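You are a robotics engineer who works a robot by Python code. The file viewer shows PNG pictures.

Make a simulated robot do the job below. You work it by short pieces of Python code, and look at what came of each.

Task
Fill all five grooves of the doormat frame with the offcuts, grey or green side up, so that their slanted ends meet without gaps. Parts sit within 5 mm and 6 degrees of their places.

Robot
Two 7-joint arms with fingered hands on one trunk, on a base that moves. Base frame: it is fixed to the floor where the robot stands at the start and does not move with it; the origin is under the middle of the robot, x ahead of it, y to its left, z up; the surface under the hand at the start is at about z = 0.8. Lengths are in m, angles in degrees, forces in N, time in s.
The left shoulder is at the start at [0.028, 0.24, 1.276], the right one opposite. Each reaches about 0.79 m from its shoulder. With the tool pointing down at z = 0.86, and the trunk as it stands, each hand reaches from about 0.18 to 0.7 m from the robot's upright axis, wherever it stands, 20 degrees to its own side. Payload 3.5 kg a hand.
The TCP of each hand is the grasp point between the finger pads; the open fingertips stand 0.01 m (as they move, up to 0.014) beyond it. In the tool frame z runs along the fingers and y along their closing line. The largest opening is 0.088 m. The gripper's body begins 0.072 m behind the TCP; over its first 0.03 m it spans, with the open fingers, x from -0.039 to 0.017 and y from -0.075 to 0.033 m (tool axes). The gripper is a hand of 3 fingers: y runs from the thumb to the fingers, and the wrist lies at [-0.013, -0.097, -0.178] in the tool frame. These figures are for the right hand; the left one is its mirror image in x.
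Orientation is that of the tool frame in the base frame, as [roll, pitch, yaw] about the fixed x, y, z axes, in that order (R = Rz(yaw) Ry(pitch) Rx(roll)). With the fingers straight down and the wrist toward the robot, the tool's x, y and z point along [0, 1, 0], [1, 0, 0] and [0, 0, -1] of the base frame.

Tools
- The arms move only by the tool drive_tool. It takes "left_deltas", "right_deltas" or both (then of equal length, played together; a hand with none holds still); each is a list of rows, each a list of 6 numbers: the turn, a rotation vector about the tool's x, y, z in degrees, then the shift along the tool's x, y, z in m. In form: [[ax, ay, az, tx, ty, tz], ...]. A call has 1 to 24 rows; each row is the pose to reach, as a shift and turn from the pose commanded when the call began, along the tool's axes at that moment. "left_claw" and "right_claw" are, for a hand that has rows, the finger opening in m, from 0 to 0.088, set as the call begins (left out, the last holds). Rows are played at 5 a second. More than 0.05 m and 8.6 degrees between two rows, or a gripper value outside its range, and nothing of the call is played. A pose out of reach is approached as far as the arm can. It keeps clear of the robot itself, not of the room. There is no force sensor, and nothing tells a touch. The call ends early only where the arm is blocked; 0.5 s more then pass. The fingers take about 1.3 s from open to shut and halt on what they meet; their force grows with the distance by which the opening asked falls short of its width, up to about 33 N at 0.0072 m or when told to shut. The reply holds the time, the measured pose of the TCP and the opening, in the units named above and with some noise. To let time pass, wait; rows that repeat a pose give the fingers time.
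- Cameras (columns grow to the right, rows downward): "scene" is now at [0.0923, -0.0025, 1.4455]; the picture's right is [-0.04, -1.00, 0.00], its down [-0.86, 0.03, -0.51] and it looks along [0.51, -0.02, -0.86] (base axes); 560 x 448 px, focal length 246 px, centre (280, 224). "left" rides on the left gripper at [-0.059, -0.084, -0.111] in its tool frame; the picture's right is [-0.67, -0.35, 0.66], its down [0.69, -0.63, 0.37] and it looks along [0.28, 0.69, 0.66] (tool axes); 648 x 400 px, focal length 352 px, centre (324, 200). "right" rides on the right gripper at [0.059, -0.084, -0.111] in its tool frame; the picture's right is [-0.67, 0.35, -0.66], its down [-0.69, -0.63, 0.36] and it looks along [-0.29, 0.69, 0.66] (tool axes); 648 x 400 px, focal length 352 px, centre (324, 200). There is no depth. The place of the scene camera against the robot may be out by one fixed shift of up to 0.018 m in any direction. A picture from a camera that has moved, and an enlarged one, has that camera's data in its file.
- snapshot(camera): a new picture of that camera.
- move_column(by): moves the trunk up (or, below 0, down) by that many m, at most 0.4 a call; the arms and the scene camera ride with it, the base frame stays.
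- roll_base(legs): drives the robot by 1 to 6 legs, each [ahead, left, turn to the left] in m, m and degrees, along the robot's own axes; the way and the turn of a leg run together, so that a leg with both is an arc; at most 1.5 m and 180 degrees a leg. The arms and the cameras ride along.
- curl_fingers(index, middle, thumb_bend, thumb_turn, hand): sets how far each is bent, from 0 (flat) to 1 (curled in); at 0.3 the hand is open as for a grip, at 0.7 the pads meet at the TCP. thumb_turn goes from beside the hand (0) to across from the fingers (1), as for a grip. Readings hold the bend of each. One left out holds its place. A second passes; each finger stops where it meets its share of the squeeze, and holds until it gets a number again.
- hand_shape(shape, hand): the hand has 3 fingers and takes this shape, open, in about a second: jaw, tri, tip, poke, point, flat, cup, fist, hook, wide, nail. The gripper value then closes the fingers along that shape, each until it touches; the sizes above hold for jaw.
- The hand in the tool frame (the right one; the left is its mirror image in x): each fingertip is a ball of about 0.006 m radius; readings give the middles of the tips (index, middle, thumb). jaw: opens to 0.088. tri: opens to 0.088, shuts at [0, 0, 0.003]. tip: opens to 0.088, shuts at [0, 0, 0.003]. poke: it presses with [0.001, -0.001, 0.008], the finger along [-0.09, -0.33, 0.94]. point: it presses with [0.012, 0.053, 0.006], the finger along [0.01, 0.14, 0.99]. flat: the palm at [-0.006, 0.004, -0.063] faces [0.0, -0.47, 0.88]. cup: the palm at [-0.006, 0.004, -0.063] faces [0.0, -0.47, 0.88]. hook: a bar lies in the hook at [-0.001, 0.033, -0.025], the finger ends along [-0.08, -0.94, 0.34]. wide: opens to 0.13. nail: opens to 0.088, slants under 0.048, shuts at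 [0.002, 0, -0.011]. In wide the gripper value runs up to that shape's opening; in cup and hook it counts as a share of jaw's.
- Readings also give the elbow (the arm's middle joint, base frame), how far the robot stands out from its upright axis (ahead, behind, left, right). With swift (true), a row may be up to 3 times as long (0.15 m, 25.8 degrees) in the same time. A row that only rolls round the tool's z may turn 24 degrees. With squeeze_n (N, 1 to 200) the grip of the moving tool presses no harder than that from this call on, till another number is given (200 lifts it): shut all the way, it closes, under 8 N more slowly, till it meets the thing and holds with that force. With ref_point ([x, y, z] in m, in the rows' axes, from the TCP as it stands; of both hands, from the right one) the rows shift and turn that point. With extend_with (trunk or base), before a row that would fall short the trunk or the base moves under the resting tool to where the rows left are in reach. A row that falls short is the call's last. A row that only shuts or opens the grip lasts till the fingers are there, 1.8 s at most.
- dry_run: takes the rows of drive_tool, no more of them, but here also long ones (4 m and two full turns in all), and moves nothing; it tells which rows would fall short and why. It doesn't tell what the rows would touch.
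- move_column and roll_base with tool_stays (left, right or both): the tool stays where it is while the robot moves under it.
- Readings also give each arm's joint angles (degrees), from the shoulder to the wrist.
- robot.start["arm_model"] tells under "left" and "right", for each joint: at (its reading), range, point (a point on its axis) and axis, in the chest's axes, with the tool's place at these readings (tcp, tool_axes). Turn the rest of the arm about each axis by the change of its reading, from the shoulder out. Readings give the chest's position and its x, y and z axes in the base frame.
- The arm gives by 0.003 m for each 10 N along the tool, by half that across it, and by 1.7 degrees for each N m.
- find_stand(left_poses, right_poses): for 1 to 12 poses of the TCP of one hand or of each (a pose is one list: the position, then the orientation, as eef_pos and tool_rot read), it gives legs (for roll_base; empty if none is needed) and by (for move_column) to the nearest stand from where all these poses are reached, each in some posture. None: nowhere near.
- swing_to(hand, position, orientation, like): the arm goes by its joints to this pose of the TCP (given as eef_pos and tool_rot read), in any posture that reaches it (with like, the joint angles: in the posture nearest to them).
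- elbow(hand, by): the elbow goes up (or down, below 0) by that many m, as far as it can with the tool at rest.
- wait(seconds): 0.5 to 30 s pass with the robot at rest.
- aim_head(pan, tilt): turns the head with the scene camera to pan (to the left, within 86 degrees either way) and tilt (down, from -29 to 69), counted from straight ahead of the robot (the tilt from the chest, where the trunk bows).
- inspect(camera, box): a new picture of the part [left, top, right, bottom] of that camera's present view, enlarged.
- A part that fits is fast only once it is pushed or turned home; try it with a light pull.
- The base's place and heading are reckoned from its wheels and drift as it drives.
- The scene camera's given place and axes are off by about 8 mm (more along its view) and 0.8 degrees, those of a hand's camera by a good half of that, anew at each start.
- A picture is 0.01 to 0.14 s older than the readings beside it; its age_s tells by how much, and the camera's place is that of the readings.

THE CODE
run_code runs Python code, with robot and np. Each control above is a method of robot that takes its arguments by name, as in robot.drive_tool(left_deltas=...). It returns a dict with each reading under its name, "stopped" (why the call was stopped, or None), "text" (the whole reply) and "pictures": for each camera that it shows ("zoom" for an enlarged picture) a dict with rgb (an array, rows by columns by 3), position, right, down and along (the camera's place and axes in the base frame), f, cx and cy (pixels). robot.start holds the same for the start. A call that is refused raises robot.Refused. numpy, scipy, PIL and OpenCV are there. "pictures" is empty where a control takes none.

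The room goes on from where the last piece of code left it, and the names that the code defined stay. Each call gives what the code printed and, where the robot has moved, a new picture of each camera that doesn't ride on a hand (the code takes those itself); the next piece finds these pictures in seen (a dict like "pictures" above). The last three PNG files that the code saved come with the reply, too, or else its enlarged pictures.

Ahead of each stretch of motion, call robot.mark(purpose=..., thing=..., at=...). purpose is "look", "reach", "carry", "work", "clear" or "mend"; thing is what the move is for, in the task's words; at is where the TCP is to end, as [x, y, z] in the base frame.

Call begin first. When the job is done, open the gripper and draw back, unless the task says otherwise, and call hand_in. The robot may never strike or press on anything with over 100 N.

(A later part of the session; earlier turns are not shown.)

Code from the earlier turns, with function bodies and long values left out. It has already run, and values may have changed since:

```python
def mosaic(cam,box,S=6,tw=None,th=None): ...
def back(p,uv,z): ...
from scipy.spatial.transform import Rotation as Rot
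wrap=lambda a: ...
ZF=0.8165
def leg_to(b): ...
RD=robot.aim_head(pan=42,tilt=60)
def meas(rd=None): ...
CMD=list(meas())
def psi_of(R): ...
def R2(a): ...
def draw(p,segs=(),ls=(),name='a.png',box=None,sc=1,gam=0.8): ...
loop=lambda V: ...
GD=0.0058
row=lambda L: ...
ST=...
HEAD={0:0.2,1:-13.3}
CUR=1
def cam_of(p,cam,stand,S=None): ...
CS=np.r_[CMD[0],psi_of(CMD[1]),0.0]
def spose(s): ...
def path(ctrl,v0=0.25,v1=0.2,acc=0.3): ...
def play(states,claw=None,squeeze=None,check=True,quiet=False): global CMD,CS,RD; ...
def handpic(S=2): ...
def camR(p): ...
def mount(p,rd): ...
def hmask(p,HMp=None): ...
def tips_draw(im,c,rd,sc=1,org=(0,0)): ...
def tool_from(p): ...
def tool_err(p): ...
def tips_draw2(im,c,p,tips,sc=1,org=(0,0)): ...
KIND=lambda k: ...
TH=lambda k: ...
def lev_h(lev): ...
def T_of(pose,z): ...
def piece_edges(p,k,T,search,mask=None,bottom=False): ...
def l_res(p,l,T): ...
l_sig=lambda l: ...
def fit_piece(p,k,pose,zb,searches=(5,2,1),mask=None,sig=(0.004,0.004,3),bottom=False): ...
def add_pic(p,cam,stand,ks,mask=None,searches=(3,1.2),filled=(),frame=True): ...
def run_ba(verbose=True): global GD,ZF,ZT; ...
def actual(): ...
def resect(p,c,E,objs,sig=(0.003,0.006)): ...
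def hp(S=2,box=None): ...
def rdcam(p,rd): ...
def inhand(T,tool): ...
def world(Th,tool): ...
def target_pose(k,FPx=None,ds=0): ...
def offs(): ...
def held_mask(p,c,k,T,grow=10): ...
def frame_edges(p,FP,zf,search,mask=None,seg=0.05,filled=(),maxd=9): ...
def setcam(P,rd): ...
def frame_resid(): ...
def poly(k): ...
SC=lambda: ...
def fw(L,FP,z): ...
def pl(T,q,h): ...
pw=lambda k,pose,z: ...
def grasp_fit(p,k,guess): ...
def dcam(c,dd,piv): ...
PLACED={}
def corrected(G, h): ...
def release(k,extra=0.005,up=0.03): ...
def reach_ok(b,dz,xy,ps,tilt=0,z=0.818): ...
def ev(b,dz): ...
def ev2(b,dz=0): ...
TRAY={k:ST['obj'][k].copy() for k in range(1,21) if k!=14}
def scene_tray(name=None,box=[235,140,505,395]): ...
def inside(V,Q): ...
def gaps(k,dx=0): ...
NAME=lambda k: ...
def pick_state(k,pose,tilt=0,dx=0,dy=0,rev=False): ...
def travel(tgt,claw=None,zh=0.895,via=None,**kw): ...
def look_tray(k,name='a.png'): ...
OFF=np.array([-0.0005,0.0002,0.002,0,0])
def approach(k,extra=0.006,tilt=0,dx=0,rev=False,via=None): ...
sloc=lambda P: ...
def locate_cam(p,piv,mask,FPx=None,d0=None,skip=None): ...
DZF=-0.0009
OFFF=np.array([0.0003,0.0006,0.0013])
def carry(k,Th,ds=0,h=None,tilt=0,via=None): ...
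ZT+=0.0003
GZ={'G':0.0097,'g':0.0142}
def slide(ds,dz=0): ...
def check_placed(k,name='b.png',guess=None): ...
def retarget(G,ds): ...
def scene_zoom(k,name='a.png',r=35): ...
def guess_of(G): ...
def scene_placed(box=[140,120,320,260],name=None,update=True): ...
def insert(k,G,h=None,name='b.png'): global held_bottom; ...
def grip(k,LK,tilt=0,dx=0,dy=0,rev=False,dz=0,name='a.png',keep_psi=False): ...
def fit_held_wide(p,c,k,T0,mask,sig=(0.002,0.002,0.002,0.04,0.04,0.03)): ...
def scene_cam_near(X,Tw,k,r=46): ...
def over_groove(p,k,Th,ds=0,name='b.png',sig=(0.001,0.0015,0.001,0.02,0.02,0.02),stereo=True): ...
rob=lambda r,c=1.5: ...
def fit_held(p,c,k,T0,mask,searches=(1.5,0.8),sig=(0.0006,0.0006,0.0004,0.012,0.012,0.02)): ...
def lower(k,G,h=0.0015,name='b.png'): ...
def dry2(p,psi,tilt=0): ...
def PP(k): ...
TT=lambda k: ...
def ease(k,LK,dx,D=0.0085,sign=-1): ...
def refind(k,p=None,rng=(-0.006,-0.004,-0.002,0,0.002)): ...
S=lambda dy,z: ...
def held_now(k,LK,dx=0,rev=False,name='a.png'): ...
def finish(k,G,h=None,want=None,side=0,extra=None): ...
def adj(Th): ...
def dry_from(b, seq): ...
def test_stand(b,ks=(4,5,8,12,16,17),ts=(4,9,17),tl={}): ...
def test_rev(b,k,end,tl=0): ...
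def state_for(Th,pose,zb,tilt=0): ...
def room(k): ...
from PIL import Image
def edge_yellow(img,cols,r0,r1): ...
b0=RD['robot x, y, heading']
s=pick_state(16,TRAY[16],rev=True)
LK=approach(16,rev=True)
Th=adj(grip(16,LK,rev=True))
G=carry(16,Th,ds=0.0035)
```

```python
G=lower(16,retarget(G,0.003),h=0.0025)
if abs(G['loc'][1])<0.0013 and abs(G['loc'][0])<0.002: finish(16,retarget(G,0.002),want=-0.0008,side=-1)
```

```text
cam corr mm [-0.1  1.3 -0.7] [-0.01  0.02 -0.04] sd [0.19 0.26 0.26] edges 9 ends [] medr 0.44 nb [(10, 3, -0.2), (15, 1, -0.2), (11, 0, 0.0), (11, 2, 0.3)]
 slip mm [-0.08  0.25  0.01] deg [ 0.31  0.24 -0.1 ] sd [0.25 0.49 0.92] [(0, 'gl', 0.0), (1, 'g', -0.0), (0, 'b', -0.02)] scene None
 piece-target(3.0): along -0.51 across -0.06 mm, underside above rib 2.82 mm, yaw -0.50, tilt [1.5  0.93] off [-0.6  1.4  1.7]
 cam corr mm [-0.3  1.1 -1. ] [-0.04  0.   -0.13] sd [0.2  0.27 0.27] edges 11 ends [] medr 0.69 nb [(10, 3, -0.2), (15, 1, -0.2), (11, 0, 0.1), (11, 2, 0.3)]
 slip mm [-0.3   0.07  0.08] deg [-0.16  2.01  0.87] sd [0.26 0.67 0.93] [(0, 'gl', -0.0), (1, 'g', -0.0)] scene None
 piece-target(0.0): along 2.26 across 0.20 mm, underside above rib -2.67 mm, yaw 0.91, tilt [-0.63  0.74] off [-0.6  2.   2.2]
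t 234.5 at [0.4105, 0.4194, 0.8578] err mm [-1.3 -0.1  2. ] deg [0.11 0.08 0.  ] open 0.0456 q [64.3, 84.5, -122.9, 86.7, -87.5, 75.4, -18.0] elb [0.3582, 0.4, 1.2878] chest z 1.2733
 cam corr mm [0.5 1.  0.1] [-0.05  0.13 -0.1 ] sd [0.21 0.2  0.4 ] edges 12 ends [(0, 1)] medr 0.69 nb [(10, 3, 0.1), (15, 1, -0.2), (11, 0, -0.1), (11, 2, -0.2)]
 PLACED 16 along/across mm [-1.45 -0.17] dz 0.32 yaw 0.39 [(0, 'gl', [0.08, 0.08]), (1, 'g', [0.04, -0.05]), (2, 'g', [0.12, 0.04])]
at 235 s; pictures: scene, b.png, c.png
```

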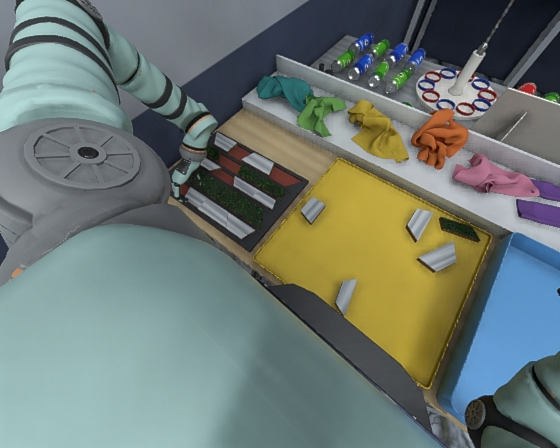

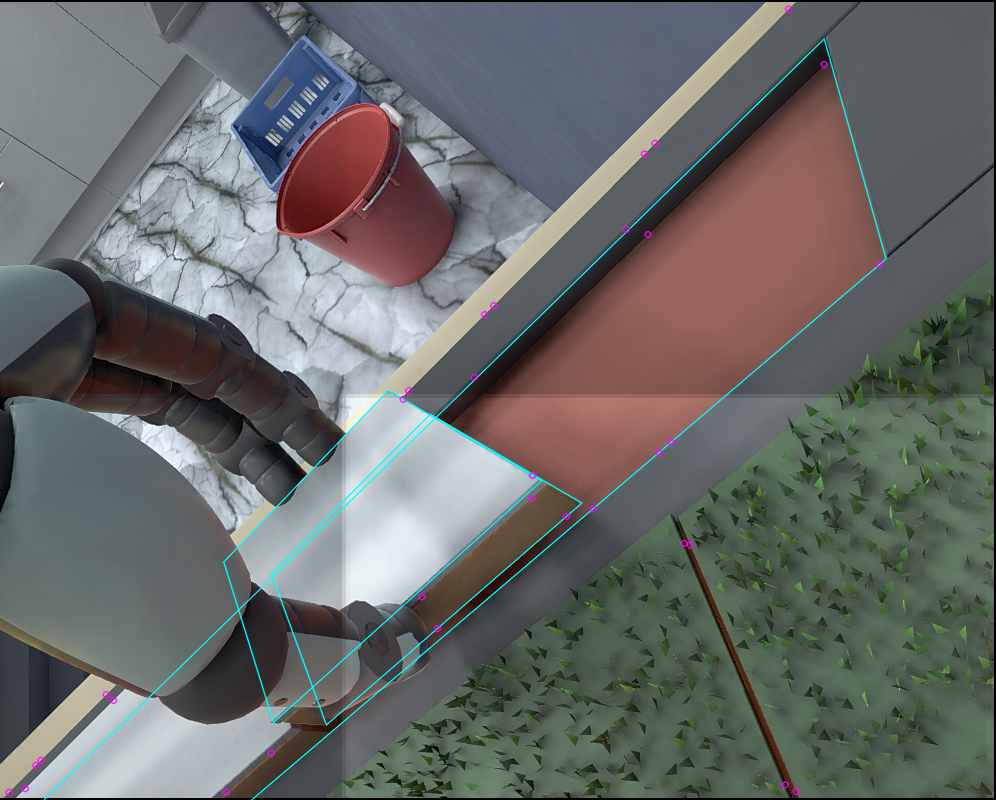

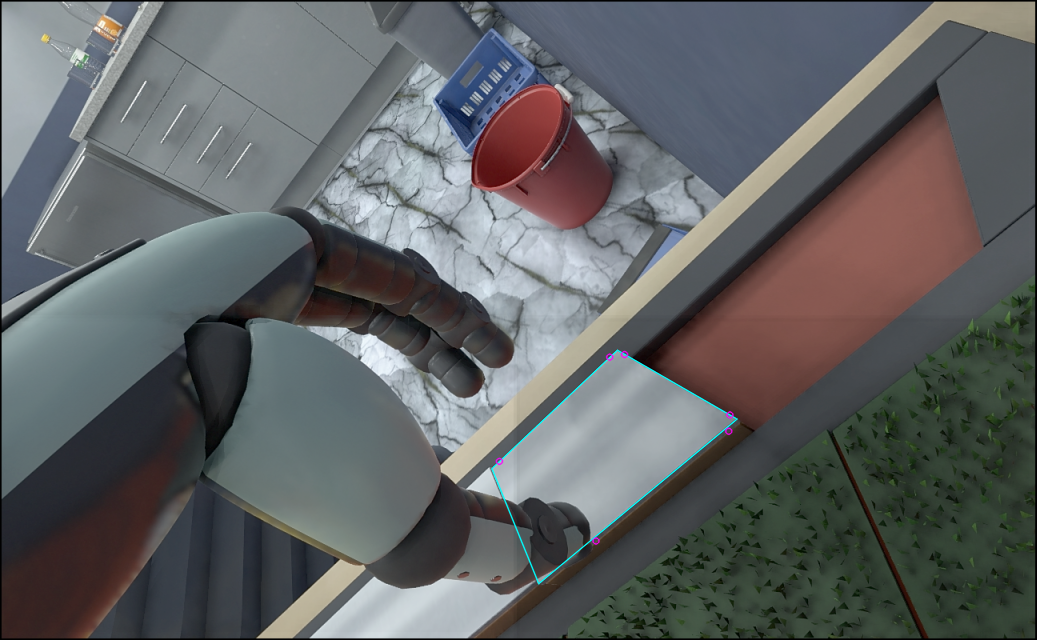

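```python
scene_placed(name='a.png')
def tst(b,k,rev,end,tl=0,pre=None):
    ps=wrap(TRAY[k][2]-90+(180 if rev else 0)); tp=target_pose(k)[:2]; z=ZT+GZ[KIND(k)]
    seq=([pre] if pre else [])+[(TRAY[k][:2],0.89,ps,tl),(TRAY[k][:2],z,ps,tl),((TRAY[k][:2]+tp)/2,0.89,(ps+end)/2,tl),(tp,0.88,end,tl),(tp,z+0.003,end,tl)]
    return dry_from(np.array(b,float),seq)
for b in [(0.075,-0.075,-40),(0.07,-0.09,-40),(0.075,-0.075,-32),(0.072,-0.085,-48),(0.055,-0.12,-40)]:
    print(b,{'5r':tst(b,5,True,-188.6),'5r+':tst(b,5,True,171.4),'9':tst(b,9,False,-8.6),'17r':tst(b,17,True,-188.6),'8':tst(b,8,False,-8.6),'8r':tst(b,8,True,-188.6),'4':tst(b,4,False,-8.6),'4r':tst(b,4,True,-188.6)})
```

```text
frame seen [ 0.17  0.13 -0.03] 19 0.11
   14 [ 0.2 -0.7] 0.6 was [ 0.  -0.3] 023 ;   20 [ 0.4 -0.3] 0.1 was [ 0.1 -0.2] 0123 ;   10 [-0.2 -0.4] 0.4 was [-0.2 -0.4] 0 ?;   15 [2.  0.5] -0.1 was [1.1 0.6] 023 ;   6 [-0.3 -1. ] 0.1 was [-0.2 -1. ] 0123 ;   7 [ 0.5 -0.6] -0.3 was [ 0.5 -0.3] 023 ;   1 [-0.1 -0.5] -0.1 was [-0.1 -0.3] 03 ;   13 [-0.4  0.2] 0.3 was [-0.3  0.2] 012 ;   18 [-0.3  0. ] 0.2 was [ 0.8 -0.3] 0123 ;   19 [-0.  -0.6] 0.4 was [-0.1 -0.4] 0123 ;   2 [-0.6  0.2] 0.4 was [-0.1  0.5] 0123 ;   12 [-0.6  0.2] -0.4 was [ 0.6 -0.2] 012 ;   11 [1.9 0.1] 0.5 was [1.9 0.5] 02 ?;   3 [-0.9  0.4] 0.3 was [-0.5  0.1] 012 ;   16 [-1.3 -0.3] 0.5 was [-1.5 -0.2] 012 ;
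(0.075, -0.075, -40) {'5r': '4/4 is stretched 0.089*', '5r+': '4/4 is stretched 0.089*', '9': '14/4 joint 5 at its end (1 is a 0.009*', '17r': 'ok', '8': '3/4 joint 3, 5 at its end (1 i 0.001*', '8r': 'ok', '4': '12/4 joint 3, 5 at its end (1 i 0.065*', '4r': 'ok'}
(0.07, -0.09, -40) {'5r': '4/4 is stretched 0.086*', '5r+': '4/4 is stretched 0.086*', '9': '14/4 joint 5 at its end (1 is a 0.009*', '17r': 'ok', '8': '3/4 joint 3, 5 at its end (1 i 0.002*', '8r': 'ok', '4': '12/4 joint 3, 5 at its end (1 i 0.071*', '4r': 'ok'}
(0.075, -0.075, -32) {'5r': '4/4 is stretched 0.107*', '5r+': '4/4 is stretched 0.107*', '9': 'ok', '17r': 'ok', '8': '13/4 joint 3, 5 at its end (1 i 0.022*', '8r': 'ok', '4': '6/4 is stretched 0.018*', '4r': 'ok'}
(0.072, -0.085, -48) {'5r': '4/4 is stretched 0.069*', '5r+': '4/4 is stretched 0.069*', '9': '13/4 joint 5 at its end (1 is a 0.012*', '17r': '4/4 joint 4 at its end (1 is a 0.011*', '8': '3/4 joint 3, 5 at its end (1 i 0.002*', '8r': 'ok', '4': '12/4 joint 3, 5 at its end (1 i 0.09*', '4r': 'ok'}
(0.055, -0.12, -40) {'5r': '4/4 is stretched 0.081', '5r+': '4/4 is stretched 0.081', '9': 'ok', '17r': 'ok', '8': '3/4 joint 3, 5 at its end (1 i 0.004*', '8r': 'ok', '4': '12/4 joint 3, 5 at its end (1 i 0.08*', '4r': 'ok'}
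at 235 s; pictures: scene, a.png
```

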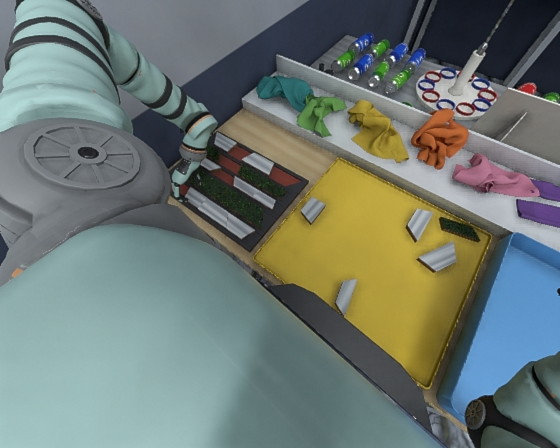

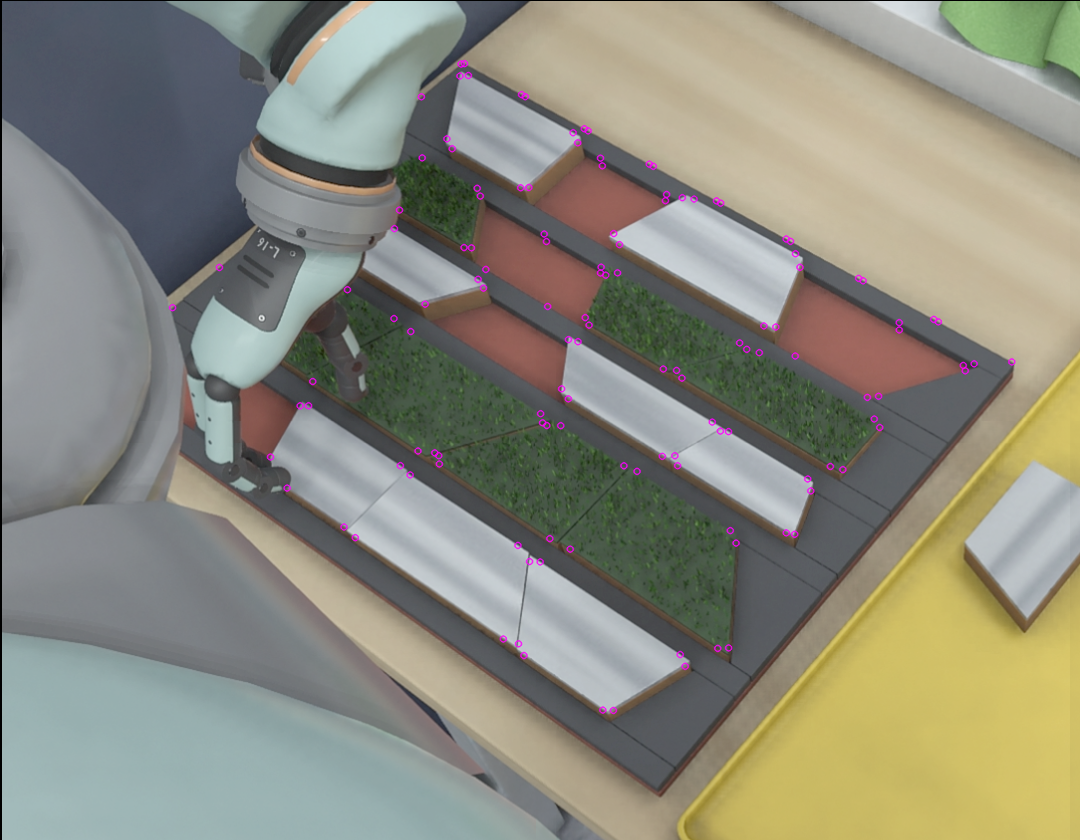

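```python
def rows_for(poses,base=None):
    p0,R0=base or CMD; out=[]; prev=np.zeros(3)
    for p,R in poses:
        r=np.degrees(Rot.from_matrix(R0.T@R).as_rotvec()); n=np.linalg.norm(r)
        if n>1e-6:
            alt=r*(1-360/n)
            if np.linalg.norm(alt-prev)<np.linalg.norm(r-prev): r=alt
        prev=r; out.append([float(v) for v in np.r_[r,R0.T@(p-p0)]])
    return out
b0=RD['robot x, y, heading']
for tl in (0,10,20,-10,-20): print('B',tl,{'8r':tst(b0,8,True,-188.6,tl),'4r':tst(b0,4,True,-188.6,tl)})
for b in [(0.075,-0.075,-40),(0.07,-0.09,-40),(0.075,-0.075,-32),(0.07,-0.10,-32),(0.065,-0.13,-32),(0.065,-0.13,-25),(0.06,-0.16,-25),(0.055,-0.12,-40)]:
    print(b,{'5r':tst(b,5,True,-188.6),'5r+':tst(b,5,True,171.4),'9':tst(b,9,False,-8.6),'17r':tst(b,17,True,-188.6),'8r':tst(b,8,True,-188.6),'4r':tst(b,4,True,-188.6)})
```

```text
B 0 {'8r': '4/4 is stretched 0.029*', '4r': '6/4 is stretched 0.018*'}
B 10 {'8r': '6/4 is stretched 0.004', '4r': 'ok'}
B 20 {'8r': '18/4 is stretched 0.008', '4r': 'ok'}
B -10 {'8r': '4/4 is stretched 0.078*', '4r': '4/4 is stretched 0.049*'}
B -20 {'8r': '4/4 is stretched 0.122*', '4r': '4/4 is stretched 0.111*'}
(0.075, -0.075, -40) {'5r': 'ok', '5r+': '11/4 joint 3, 7 at its end (1 i 0.093*', '9': 'ok', '17r': 'ok', '8r': 'ok', '4r': 'ok'}
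(0.07, -0.09, -40) {'5r': 'ok', '5r+': 'ok', '9': 'ok', '17r': 'ok', '8r': 'ok', '4r': 'ok'}
(0.075, -0.075, -32) {'5r': '8/4 is stretched 0.01*', '5r+': '8/4 is stretched 0.01*', '9': 'ok', '17r': 'ok', '8r': 'ok', '4r': 'ok'}
(0.07, -0.1, -32) {'5r': '19/4 is stretched 0.008', '5r+': '11/4 joint 3, 7 at its end (1 i 0.042', '9': 'ok', '17r': 'ok', '8r': 'ok', '4r': 'ok'}
(0.065, -0.13, -32) {'5r': '16/4 is stretched 0.032', '5r+': '11/4 joint 3, 7 at its end (1 i 0.052', '9': 'ok', '17r': 'ok', '8r': 'ok', '4r': 'ok'}
(0.065, -0.13, -25) {'5r': '16/4 is stretched 0.093', '5r+': '12/4 joint 3, 7 at its end (1 i 0.082', '9': 'ok', '17r': 'ok', '8r': 'ok', '4r': 'ok'}
(0.06, -0.16, -25) {'5r': '15/4 is stretched 0.069', '5r+': '12/4 joint 3, 7 at its end (1 i 0.072', '9': 'ok', '17r': '19/4 is stretched 0.006', '8r': '20/4 is stretched 0.011', '4r': '19/4 is stretched 0.013'}
(0.055, -0.12, -40) {'5r': '16/4 is stretched 0.011', '5r+': '16/4 is stretched 0.004', '9': 'ok', '17r': 'ok', '8r': 'ok', '4r': 'ok'}
at 235 s; pictures: scene
```

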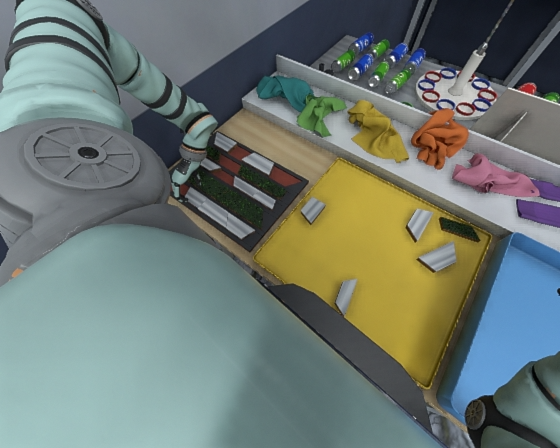

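```python
for h in (-38,-42,-46):
    for x,y in [(0.06,-0.075),(0.06,-0.09),(0.06,-0.105),(0.068,-0.075),(0.068,-0.09),(0.068,-0.105)]:
        b=(x,y,h); r={'5r':tst(b,5,True,-188.6),'9':tst(b,9,False,-8.6),'17r':tst(b,17,True,-188.6),'8r':tst(b,8,True,-188.6),'4r':tst(b,4,True,-188.6)}
        print(b,round((0.288+0.15*y-x)*0.989,3),{k:v for k,v in r.items() if v!='ok'})
s=robot.snapshot(camera='scene')['pictures']['scene']; cs=cam_of(s,0,CUR)
b0=RD['robot x, y, heading']
for z in (0.75,0.8,0.85,0.9,1.0):
    P=back(cs,np.array([[268,286],[294,284],[315,295],[412,380],[425,408]],float),z)[:,:2]
    print(z,np.round((P-b0[:2])@R2(b0[2]),3).tolist())
```

```text
(0.06, -0.075, -38) 0.214 {}
(0.06, -0.09, -38) 0.212 {'5r': '20/4 is stretched 0.016'}
(0.06, -0.105, -38) 0.21 {'5r': '18/4 is stretched 0.005'}
(0.068, -0.075, -38) 0.206 {}
(0.068, -0.09, -38) 0.204 {}
(0.068, -0.105, -38) 0.202 {'5r': '19/4 is stretched 0.005'}
(0.06, -0.075, -42) 0.214 {}
(0.06, -0.09, -42) 0.212 {'5r': '20/4 is stretched 0.013'}
(0.06, -0.105, -42) 0.21 {'5r': '19/4 is stretched 0.015'}
(0.068, -0.075, -42) 0.206 {}
(0.068, -0.09, -42) 0.204 {}
(0.068, -0.105, -42) 0.202 {'5r': '20/4 is stretched 0.016'}
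(0.06, -0.075, -46) 0.214 {'17r': '11/4 joint 3, 7 at its end (1 i 0.021*'}
(0.06, -0.09, -46) 0.212 {'5r': '20/4 is stretched 0.009', '17r': '11/4 joint 3, 7 at its end (1 i 0.024*'}
(0.06, -0.105, -46) 0.21 {'5r': '19/4 is stretched 0.014'}
(0.068, -0.075, -46) 0.206 {'17r': '11/4 joint 3, 7 at its end (1 i 0.016*'}
(0.068, -0.09, -46) 0.204 {'17r': '11/4 joint 3, 7 at its end (1 i 0.02*'}
(0.068, -0.105, -46) 0.202 {'5r': '20/4 is stretched 0.016', '17r': '4/4 joint 3, 4 at its end (1 i 0.003*'}
0.75 [[0.156, 0.211], [0.208, 0.159], [0.222, 0.096], [0.214, -0.197], [0.184, -0.244]]
0.8 [[0.149, 0.2], [0.198, 0.152], [0.211, 0.093], [0.203, -0.179], [0.175, -0.222]]
0.85 [[0.142, 0.189], [0.187, 0.144], [0.199, 0.09], [0.192, -0.161], [0.166, -0.201]]
0.9 [[0.136, 0.177], [0.177, 0.136], [0.188, 0.087], [0.181, -0.143], [0.157, -0.179]]
1.0 [[0.122, 0.155], [0.155, 0.121], [0.164, 0.081], [0.159, -0.107], [0.14, -0.136]]
at 235 s; pictures: scene
```

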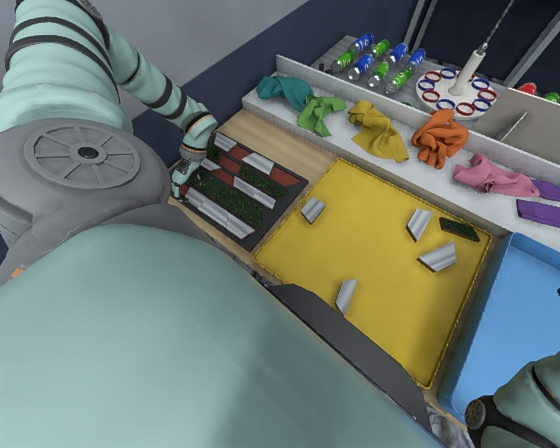

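```python
bC=np.array([0.064,-0.073,-40.5])
r={'5r':tst(bC,5,True,-188.6),'9':tst(bC,9,False,-8.6),'17r':tst(bC,17,True,-188.6),'8r':tst(bC,8,True,-188.6),'4r':tst(bC,4,True,-188.6)}; print(r)
for d in ([0,0.012,0],[0,-0.008,0],[-0.008,0,0],[0,0,2],[0,0,-2]): print(d,tst(bC+d,5,True,-188.6),tst(bC+d,17,True,-188.6))
assert all(v=='ok' for v in r.values())
PLACED[11]=target_pose(11,ds=0.0003)
robot.mark(purpose='reach',thing=NAME(8),at=[float(TRAY[8][0]),float(TRAY[8][1]),0.822])
play(path([CS,CS+[0,0,0.045,0,0]],v0=0.3,v1=0.3))
bB=np.array(RD['robot x, y, heading'],float); CSB=CS.copy(); RDB=RD
leg=leg_to(bC); print(leg)
RD=robot.roll_base(legs=[leg]); print(RD['text'])
```

```text
{'5r': 'ok', '9': 'ok', '17r': 'ok', '8r': 'ok', '4r': 'ok'}
[0, 0.012, 0] ok ok
[0, -0.008, 0] ok ok
[-0.008, 0, 0] ok ok
[0, 0, 2] ok ok
[0, 0, -2] ok ok
t 235.5 at [0.4103, 0.4197, 0.904] err mm [-1.5  0.2  3.2] deg [0.02 0.1  0.  ] open 0.0455 q [71.2, 91.5, -123.8, 93.1, -92.5, 82.2, -18.9] elb [0.3397, 0.4074, 1.3203] chest z 1.2733
[-0.021066122762489346, -0.018271385478617532, -27.2]
time_s: 238.3
left_eef_pos: [0.4392, 0.3946, 0.9034]
left_tool_rot: [179.8, 0.0, -102.8]
left_opening: 0.0455
left_shape: jaw
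left_bend: [0.49, 0.49, 0.49, 1.0]
left_fingertips: [[-0.0054, 0.0276, 0.0029], [0.0093, 0.0292, 0.0037], [-0.0002, -0.0303, 0.0032]]
left_joint angles: [71.1, 91.5, -123.8, 93.0, -92.5, 82.2, -18.9]
left_elbow: [0.3746, 0.3905, 1.3193]
right_eef_pos: [0.4402, -0.374, 1.0782]
right_tool_rot: [-179.7, 0.1, 72.8]
right_opening: 0.0878
right_shape: jaw
right_bend: [0.3, 0.3, 0.3, 0.97]
right_fingertips: [[0.0057, 0.0484, 0.0015], [-0.0092, 0.0502, 0.0034], [-0.0003, -0.0502, 0.0012]]
right_joint angles: [27.4, 0.1, 0.5, 129.4, 67.3, -160.4, 76.1]
right_elbow: [0.193, -0.3367, 1.0146]
trunk travel left (down, up): [-0.349, 0.106]
robot x, y, heading: [0.0888, -0.0653, -17.6]
stands out: [0.491, 0.255, 0.632, 0.299]
chest position: [0.0719, -0.0602, 1.2732]
chest axes: [[0.9543, -0.2971, -0.0328], [0.2972, 0.9548, -0.0015], [0.0318, -0.0083, 0.9995]]
head pan, tilt: [42.0, 60.1]
stopped in leg 1: the robot was blocked (the scanner: something stands in the base's way); the commanded pose is now the measured one
at 238 s; pictures: scene
```

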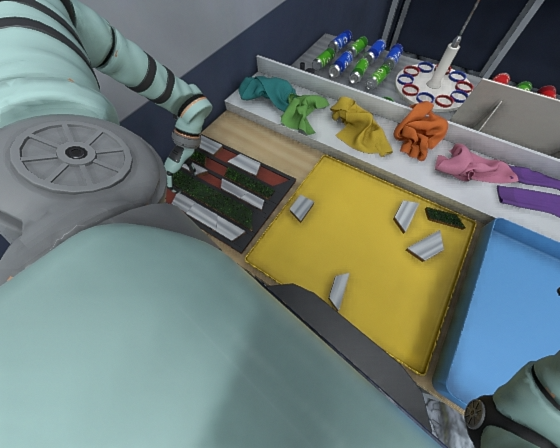

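```python
for cam,nm in (('left','a.png'),('right','b.png')):
    m=mosaic(cam,[0,0,648,400],S=2); Image.fromarray((255*(m['rgb']/255.)**0.7).astype('uint8')).save(nm)
m=mosaic('scene',[380,330,560,448],S=5); Image.fromarray((255*(m['rgb']/255.)**0.7).astype('uint8')).save('c.png')
print({k:v for k,v in robot.start.items() if k not in('pictures','arm_model','text')})
print(robot.find_stand(left_poses=[[0.6646,-0.3055,0.817,180,0,93.4],[0.579,0.407,0.82,180,0,-98.6]])['text'][:600])
```

```text
{'stopped': None, 'time_s': 0.0, 'left_eef_pos': [0.3951, 0.252, 1.1035], 'left_tool_rot': [180.0, 0.1, 89.9], 'left_opening': 0.0876, 'left_shape': 'jaw', 'left_bend': [0.3, 0.3, 0.3, 0.97], 'left_fingertips': [[-0.0051, 0.0488, 0.002], [0.0086, 0.0503, 0.0035], [0.0001, -0.0501, 0.0014]], 'left_joint angles': [25.7, 41.0, -4.6, 137.2, 96.2, -145.7, 97.7], 'left_elbow': [0.1683, 0.4252, 1.078], 'right_eef_pos': [0.4274, -0.1882, 1.0779], 'right_tool_rot': [-179.9, 0.0, 90.0], 'right_opening': 0.0877, 'right_shape': 'jaw', 'right_bend': [0.3, 0.3, 0.3, 0.97], 'right_fingertips': [[0.0057, 0.0484, 0.0015], [-0.0092, 0.0502, 0.0034], [-0.0003, -0.0502, 0.0012]], 'right_joint angles': [27.3, 0.3, 0.3, 129.4, 66.8, -159.7, 75.7], 'right_elbow': [0.1763, -0.2278, 1.0127], 'trunk travel left (down, up)': [-0.35, 0.105], 'robot x, y, heading': [0.0027, 0.0037, 0.2], 'stands out': [0.491, 0.23, 0.498, 0.3], 'chest position': [-0.0187, 0.0018, 1.2745], 'chest axes': [[0.9995, 0.0, -0.0325], [0.0, 1.0, -0.0007], [0.0325, 0.0007, 0.9995]], 'head pan, tilt': [-2.3, 57.2]}
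legs: [[0.075, 0.0, 0.0]]
by: -0.2
at 238 s; pictures: scene, a.png, b.png, c.png
```

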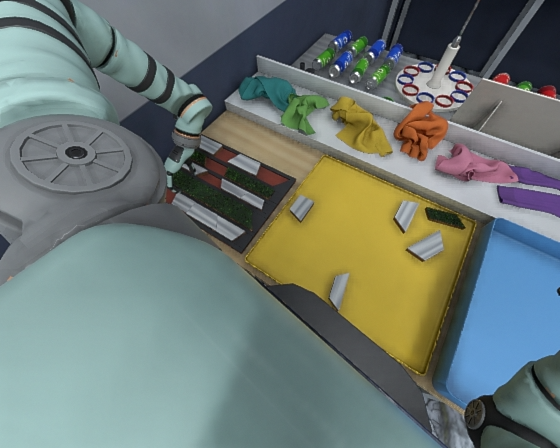

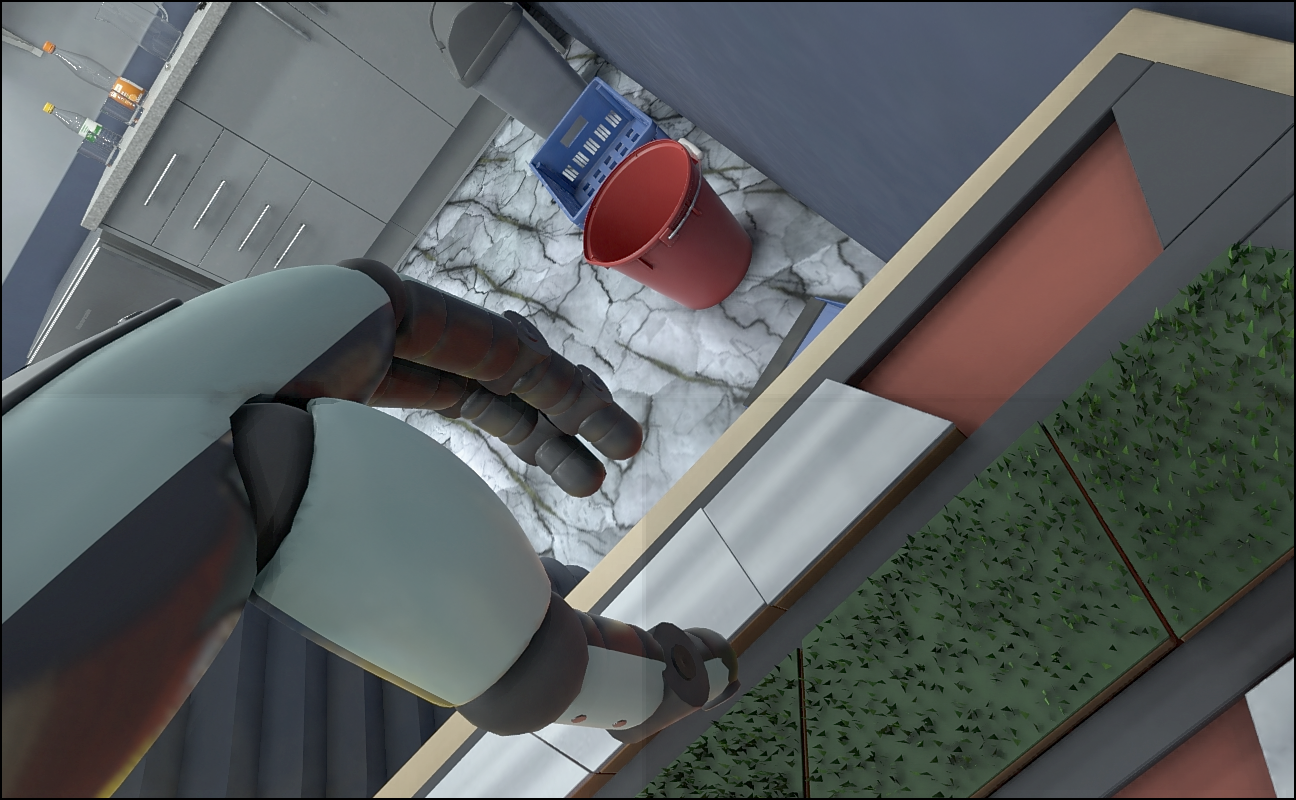

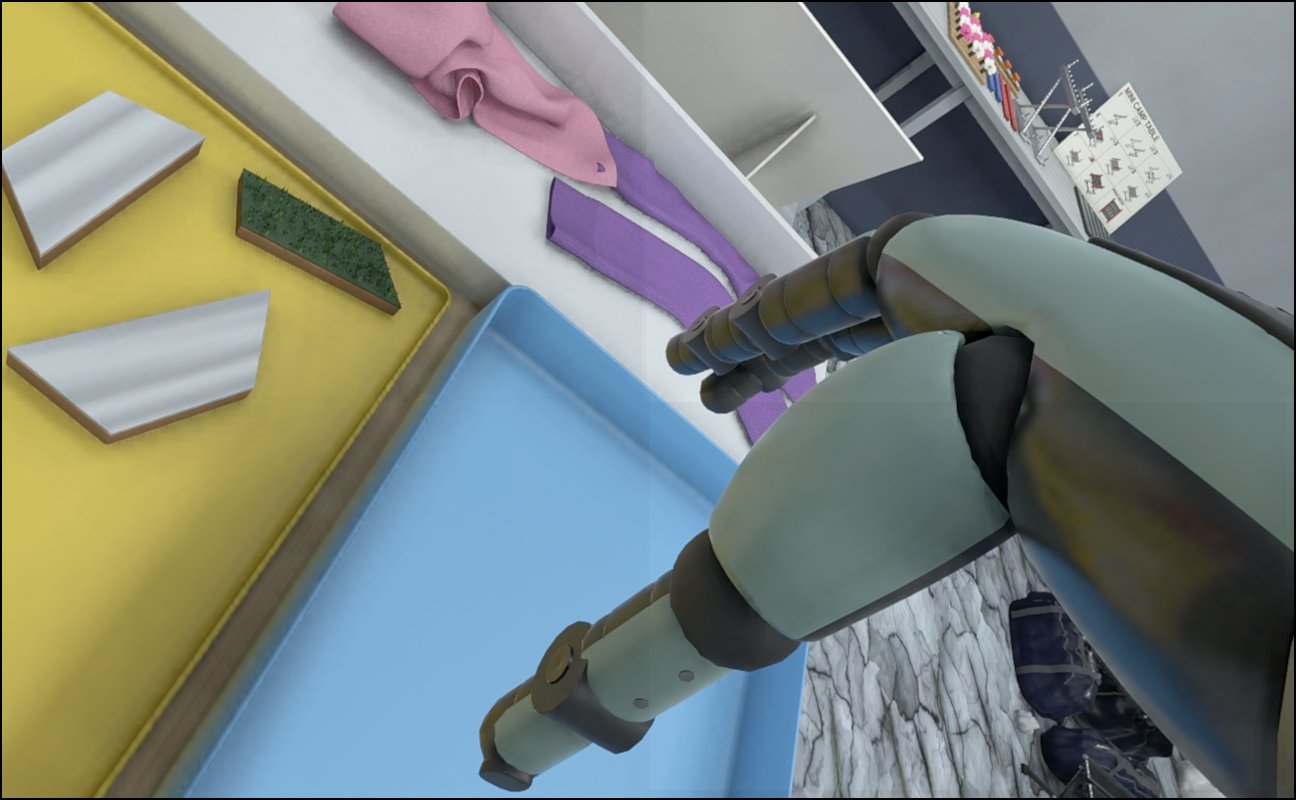

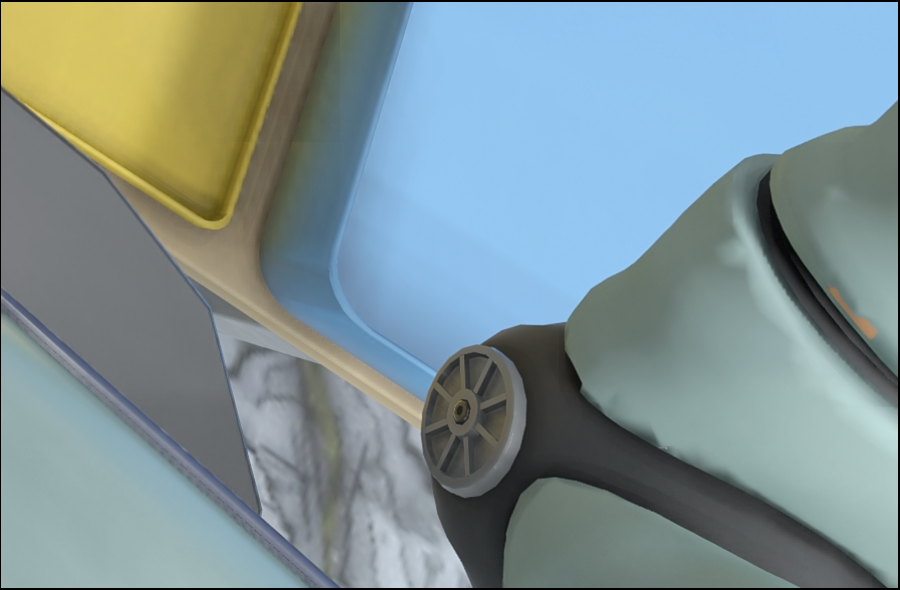

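```python
m=mosaic('left',[0,0,648,400],S=2); bN=np.array(RD['robot x, y, heading'],float)
inb=lambda P:np.round((P[...,:2]-bN[:2])@R2(bN[2]),3)
for nm,u,z in (('dustpan tip',(745,402),0),('dustpan corner',(812,297),0),('bucket foot',(710,306),0),('wall foot',(850,240),0),('own base .1',(588,570),0.1),('own base .3',(588,570),0.3)):
    P=back(m,np.array(u,float),z); print(nm,P.round(3),inb(P),round(float(np.linalg.norm(P[:2]-bN[:2])),3))
m2=mosaic('scene',[380,330,560,448],S=5)
for nm,u,z in (('foot',(225,340),0),('foot',(310,358),0),('foot .3',(225,340),0.3),('foot .3',(310,358),0.3)):
    P=back(m2,np.array(u,float),z); print(nm,P.round(3),inb(P))
z=robot.inspect(camera='left',box=[40,270,340,400])['pictures']['zoom']; Image.fromarray((255*(z['rgb']/255.)**0.5).astype('uint8')).resize((1296,800)).save('a.png')
print('standoff now',(0.288+0.15*bN[1]-bN[0])*0.989)
```

```text
dustpan tip [-0.375  0.371  0.   ] [-0.574  0.275] 0.637
dustpan corner [-0.396  0.606  0.   ] [-0.665  0.494] 0.828
bucket foot [-0.621  0.487  0.   ] [-0.843  0.312] 0.899
wall foot [-0.404  0.733  0.   ] [-0.711  0.612] 0.938
own base .1 [-0.353 -0.053  0.1  ] [-0.425 -0.122] 0.442
own base .3 [-0.158  0.054  0.3  ] [-0.271  0.039] 0.274
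foot [ 0.29  -0.706  0.   ] [ 0.386 -0.55 ]
foot [ 0.309 -0.78   0.   ] [ 0.426 -0.615]
foot .3 [ 0.265 -0.566  0.3  ] [ 0.319 -0.424]
foot .3 [ 0.28  -0.625  0.3  ] [ 0.352 -0.476]
standoff now 0.18732154499999998
at 238 s; pictures: a.png
```

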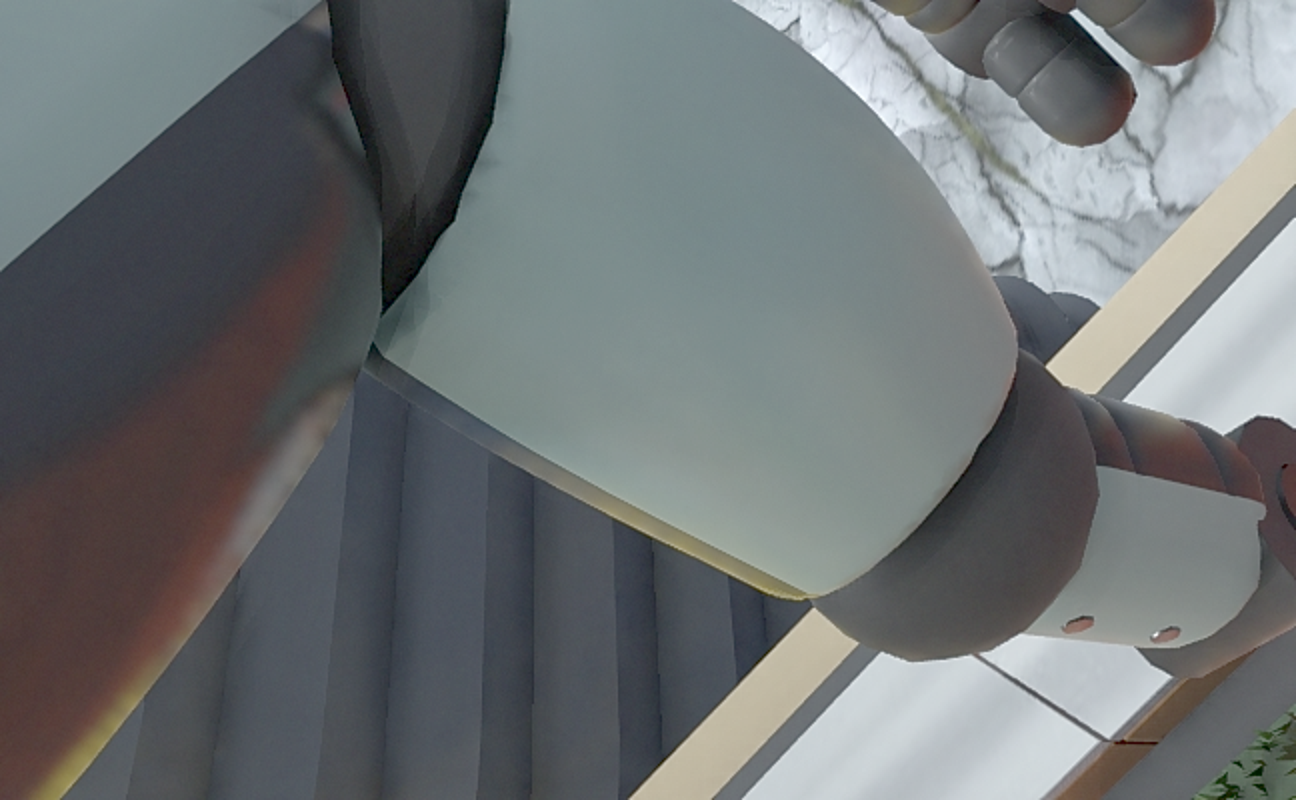

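```python
def resync(psi_near):
    global CS,CMD
    p,R=meas(); ps=psi_of(R); ps+=360*round((psi_near-ps)/360)
    CMD=[p.copy(),R.copy()]; CS=np.r_[p,ps,0]; print('CS',CS)
resync(-193)
for h in (-34,-38,-41,-45):
    for x,y in [(0.035,-0.05),(0.035,-0.07),(0.045,-0.05),(0.045,-0.07),(0.055,-0.055),(0.055,-0.07)]:
        b=(x,y,h); r={'5r':tst(b,5,True,-188.6),'9':tst(b,9,False,-8.6),'17r':tst(b,17,True,-188.6),'8r':tst(b,8,True,-188.6),'4r':tst(b,4,True,-188.6)}
        print(b,round((0.288+0.15*y-x)*0.989,3),{k:v for k,v in r.items() if v!='ok'})
```

```text
CS [   0.4392    0.3946    0.9034 -192.8       0.    ]
(0.035, -0.05, -34) 0.243 {'5r': '4/4 is stretched 0.01', '8r': '6/4 is stretched 0.008*', '4r': '8/4 is stretched 0.004*'}
(0.035, -0.07, -34) 0.24 {'5r': '5/4 is stretched 0.01', '8r': '8/4 is stretched 0.017*'}
(0.045, -0.05, -34) 0.233 {'5r': '4/4 is stretched 0.005', '8r': '7/4 is stretched 0.01*'}
(0.045, -0.07, -34) 0.23 {'5r': '6/4 is stretched 0.013'}
(0.055, -0.055, -34) 0.222 {'5r': '5/4 is stretched 0.008', '8r': '8/4 is stretched 0.006*'}
(0.055, -0.07, -34) 0.22 {'5r': '7/4 is stretched 0.017'}
(0.035, -0.05, -38) 0.243 {'5r': '5/4 is stretched 0.008', '8r': '8/4 is stretched 0.008*'}
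(0.035, -0.07, -38) 0.24 {'5r': '7/4 is stretched 0.01'}
(0.045, -0.05, -38) 0.233 {'5r': '6/4 is stretched 0.009'}
(0.045, -0.07, -38) 0.23 {'5r': '8/4 is stretched 0.016'}
(0.055, -0.055, -38) 0.222 {'5r': '7/4 is stretched 0.007*'}
(0.055, -0.07, -38) 0.22 {'5r': '8/4 is stretched 0.004'}
(0.035, -0.05, -41) 0.243 {'5r': '7/4 is stretched 0.016'}
(0.035, -0.07, -41) 0.24 {'5r': '8/4 is stretched 0.006'}
(0.045, -0.05, -41) 0.233 {'5r': '8/4 is stretched 0.019'}
(0.045, -0.07, -41) 0.23 {'5r': '19/4 is stretched 0.008'}
(0.055, -0.055, -41) 0.222 {}
(0.055, -0.07, -41) 0.22 {'5r': '20/4 is stretched 0.007'}
(0.035, -0.05, -45) 0.243 {'5r': '20/4 is stretched 0.015'}
(0.035, -0.07, -45) 0.24 {'5r': '18/4 is stretched 0.008'}
(0.045, -0.05, -45) 0.233 {}
(0.045, -0.07, -45) 0.23 {'5r': '19/4 is stretched 0.006'}
(0.055, -0.055, -45) 0.222 {}
(0.055, -0.07, -45) 0.22 {'5r': '20/4 is stretched 0.005'}
at 238 s; pictures: scene
```

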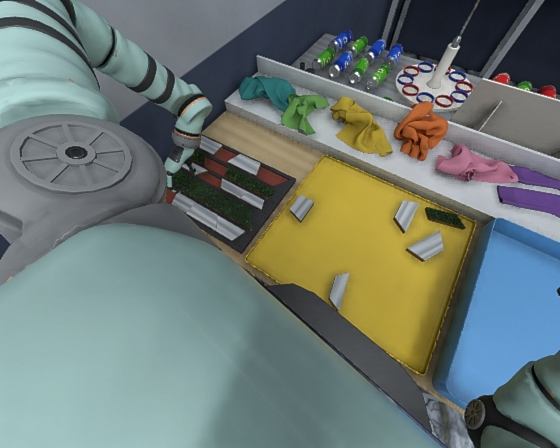

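```python
for h in (-47,-51,-55):
    for x,y in [(0.035,-0.02),(0.035,-0.035),(0.035,-0.05),(0.045,-0.02),(0.045,-0.035),(0.045,-0.05),(0.052,-0.04)]:
        b=(x,y,h); r={'5r':tst(b,5,True,-188.6),'9':tst(b,9,False,-8.6),'17r':tst(b,17,True,-188.6),'8r':tst(b,8,True,-188.6),'4r':tst(b,4,True,-188.6)}
        print(b,round((0.288+0.15*y-x)*0.989,3),{k:v for k,v in r.items() if v!='ok'})
```

```text
(0.035, -0.02, -47) 0.247 {'5r': '7/4 is stretched 0.01*'}
(0.035, -0.035, -47) 0.245 {'5r': '8/4 is stretched 0.008*'}
(0.035, -0.05, -47) 0.243 {'5r': '20/4 is stretched 0.014'}
(0.045, -0.02, -47) 0.237 {'5r': '8/4 is stretched 0.017*'}
(0.045, -0.035, -47) 0.235 {}
(0.045, -0.05, -47) 0.233 {}
(0.052, -0.04, -47) 0.227 {}
(0.035, -0.02, -51) 0.247 {'17r': '11/4 joint 3, 7 at its end (1 i 0.018*'}
(0.035, -0.035, -51) 0.245 {'17r': '11/4 joint 3, 7 at its end (1 i 0.022*'}
(0.035, -0.05, -51) 0.243 {'5r': '20/4 is stretched 0.013', '17r': '11/4 joint 3, 7 at its end (1 i 0.024*'}
(0.045, -0.02, -51) 0.237 {'17r': '11/4 joint 3, 7 at its end (1 i 0.011*'}
(0.045, -0.035, -51) 0.235 {'17r': '11/4 joint 3, 7 at its end (1 i 0.013*'}
(0.045, -0.05, -51) 0.233 {'17r': '11/4 joint 3, 7 at its end (1 i 0.017*'}
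(0.052, -0.04, -51) 0.227 {'17r': '11/4 joint 3, 7 at its end (1 i 0.01*'}
(0.035, -0.02, -55) 0.247 {'17r': '11/4 joint 3, 7 at its end (1 i 0.01*'}
(0.035, -0.035, -55) 0.245 {'17r': '11/4 joint 3, 7 at its end (1 i 0.012*'}
(0.035, -0.05, -55) 0.243 {'5r': '20/4 is stretched 0.015', '17r': '11/4 joint 3, 7 at its end (1 i 0.013*'}
(0.045, -0.02, -55) 0.237 {'17r': '12/4 joint 3, 7 at its end (1 i 0.067*'}
(0.045, -0.035, -55) 0.235 {'17r': '11/4 joint 3, 7 at its end (1 i 0.005*'}
(0.045, -0.05, -55) 0.233 {'17r': '11/4 joint 3, 7 at its end (1 i 0.006*'}
(0.052, -0.04, -55) 0.227 {'17r': '12/4 joint 3, 7 at its end (1 i 0.065*'}
at 238 s; pictures: scene
```

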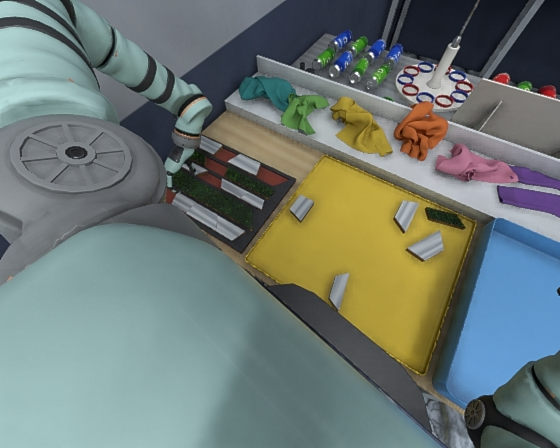

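```python
def leg2(a,b):
    th=np.radians(b[2]-a[2]); d=R2(-a[2])@(np.array(b[:2])-a[:2])
    V=np.eye(2) if abs(th)<1e-6 else np.array([[np.sin(th),-(1-np.cos(th))],[1-np.cos(th),np.sin(th)]])/th
    v=np.linalg.solve(V,d); return [float(v[0]),float(v[1]),float(b[2]-a[2])]
bN=np.array(RD['robot x, y, heading'],float); b1=np.array([0.032,-0.05,-33.]); bC=np.array([0.051,-0.042,-47.5])
legs=[leg2(bN,b1),leg2(b1,bC)]; print(legs)
robot.mark(purpose='reach',thing=NAME(8),at=[float(TRAY[8][0]),float(TRAY[8][1]),0.822])
RD=robot.roll_base(legs=legs); print(RD['text'])
```

```text
[[-0.05806508970326407, -0.010472960123032336, -15.399999999999999], [0.009357375969808639, 0.018431361490029805, -14.5]]
time_s: 243.6
left_eef_pos: [0.5675, 0.2093, 0.9034]
left_tool_rot: [179.7, 0.0, -129.4]
left_opening: 0.0455
left_shape: jaw
left_bend: [0.49, 0.49, 0.49, 1.0]
left_fingertips: [[-0.0054, 0.0276, 0.0029], [0.0093, 0.0292, 0.0037], [-0.0002, -0.0303, 0.0032]]
left_joint angles: [71.1, 91.5, -123.8, 93.0, -92.5, 82.2, -18.9]
left_elbow: [0.5028, 0.2389, 1.3195]
right_eef_pos: [0.2236, -0.4772, 1.0784]
right_tool_rot: [-179.8, 0.1, 46.2]
right_opening: 0.0878
right_shape: jaw
right_bend: [0.3, 0.3, 0.3, 0.97]
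right_fingertips: [[0.0057, 0.0484, 0.0015], [-0.0092, 0.0502, 0.0034], [-0.0003, -0.0502, 0.0012]]
right_joint angles: [27.4, 0.1, 0.5, 129.4, 67.3, -160.4, 76.1]
right_elbow: [0.0182, -0.3346, 1.0123]
trunk travel left (down, up): [-0.349, 0.106]
robot x, y, heading: [0.0444, -0.0455, -43.9]
stands out: [0.491, 0.265, 0.632, 0.299]
chest position: [0.0345, -0.033, 1.2747]
chest axes: [[0.7205, -0.6927, -0.0328], [0.693, 0.7209, -0.0015], [0.0247, -0.0217, 0.9995]]
head pan, tilt: [42.0, 60.1]
stopped in leg 2: the robot was blocked (the scanner: something stands in the base's way); the commanded pose is now the measured one
at 244 s; pictures: scene
```

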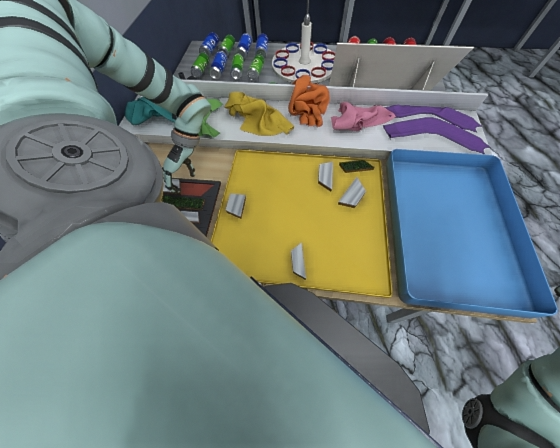

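```python
resync(-220); bN=np.array(RD['robot x, y, heading'],float)
ST['e']; HEAD[CUR]=float(bN[2])
M=mosaic('scene',[150,130,410,300]); cs=cam_of(M,0,CUR); L=[]; N={}
for k in TRAY:
    x,ls,rms=fit_piece(cs,k,TRAY[k],ZT,(8,4,2,1)); N[k]=x; L+=ls; print(k,np.round((x-TRAY[k])*[1e3,1e3,1],1),len(ls),round(rms,2))
draw(cs,sum([loop(pw(k,TRAY[k],ZT+TH(k))) for k in TRAY],[])+sum([loop(pw(k,PLACED[k],ZF-GD+TH(k))) for k in PLACED],[]),L,'a.png',sc=0.8)
p=hp(); c=cam_of(p,1,CUR)
draw(c,sum([loop(pw(k,PLACED[k],ZF-GD+TH(k))) for k in PLACED if ((pw(k,PLACED[k],ZF)-c['position'])@c['along']).min()>0.02],[]),[],'b.png',gam=0.65)
```

```text
CS [   0.5675    0.2093    0.9034 -219.4       0.    ]
4 [ 0.8  0.9 -0.3] 4 0.26
5 [ 0.2  0.8 -0.3] 4 0.11
8 [ 0.4  1.3 -0.2] 4 0.15
9 [ 2.   2.2 -0.3] 4 0.13
17 [ 1.1  2.2 -0.3] 4 0.1
at 244 s; pictures: a.png, b.png
```

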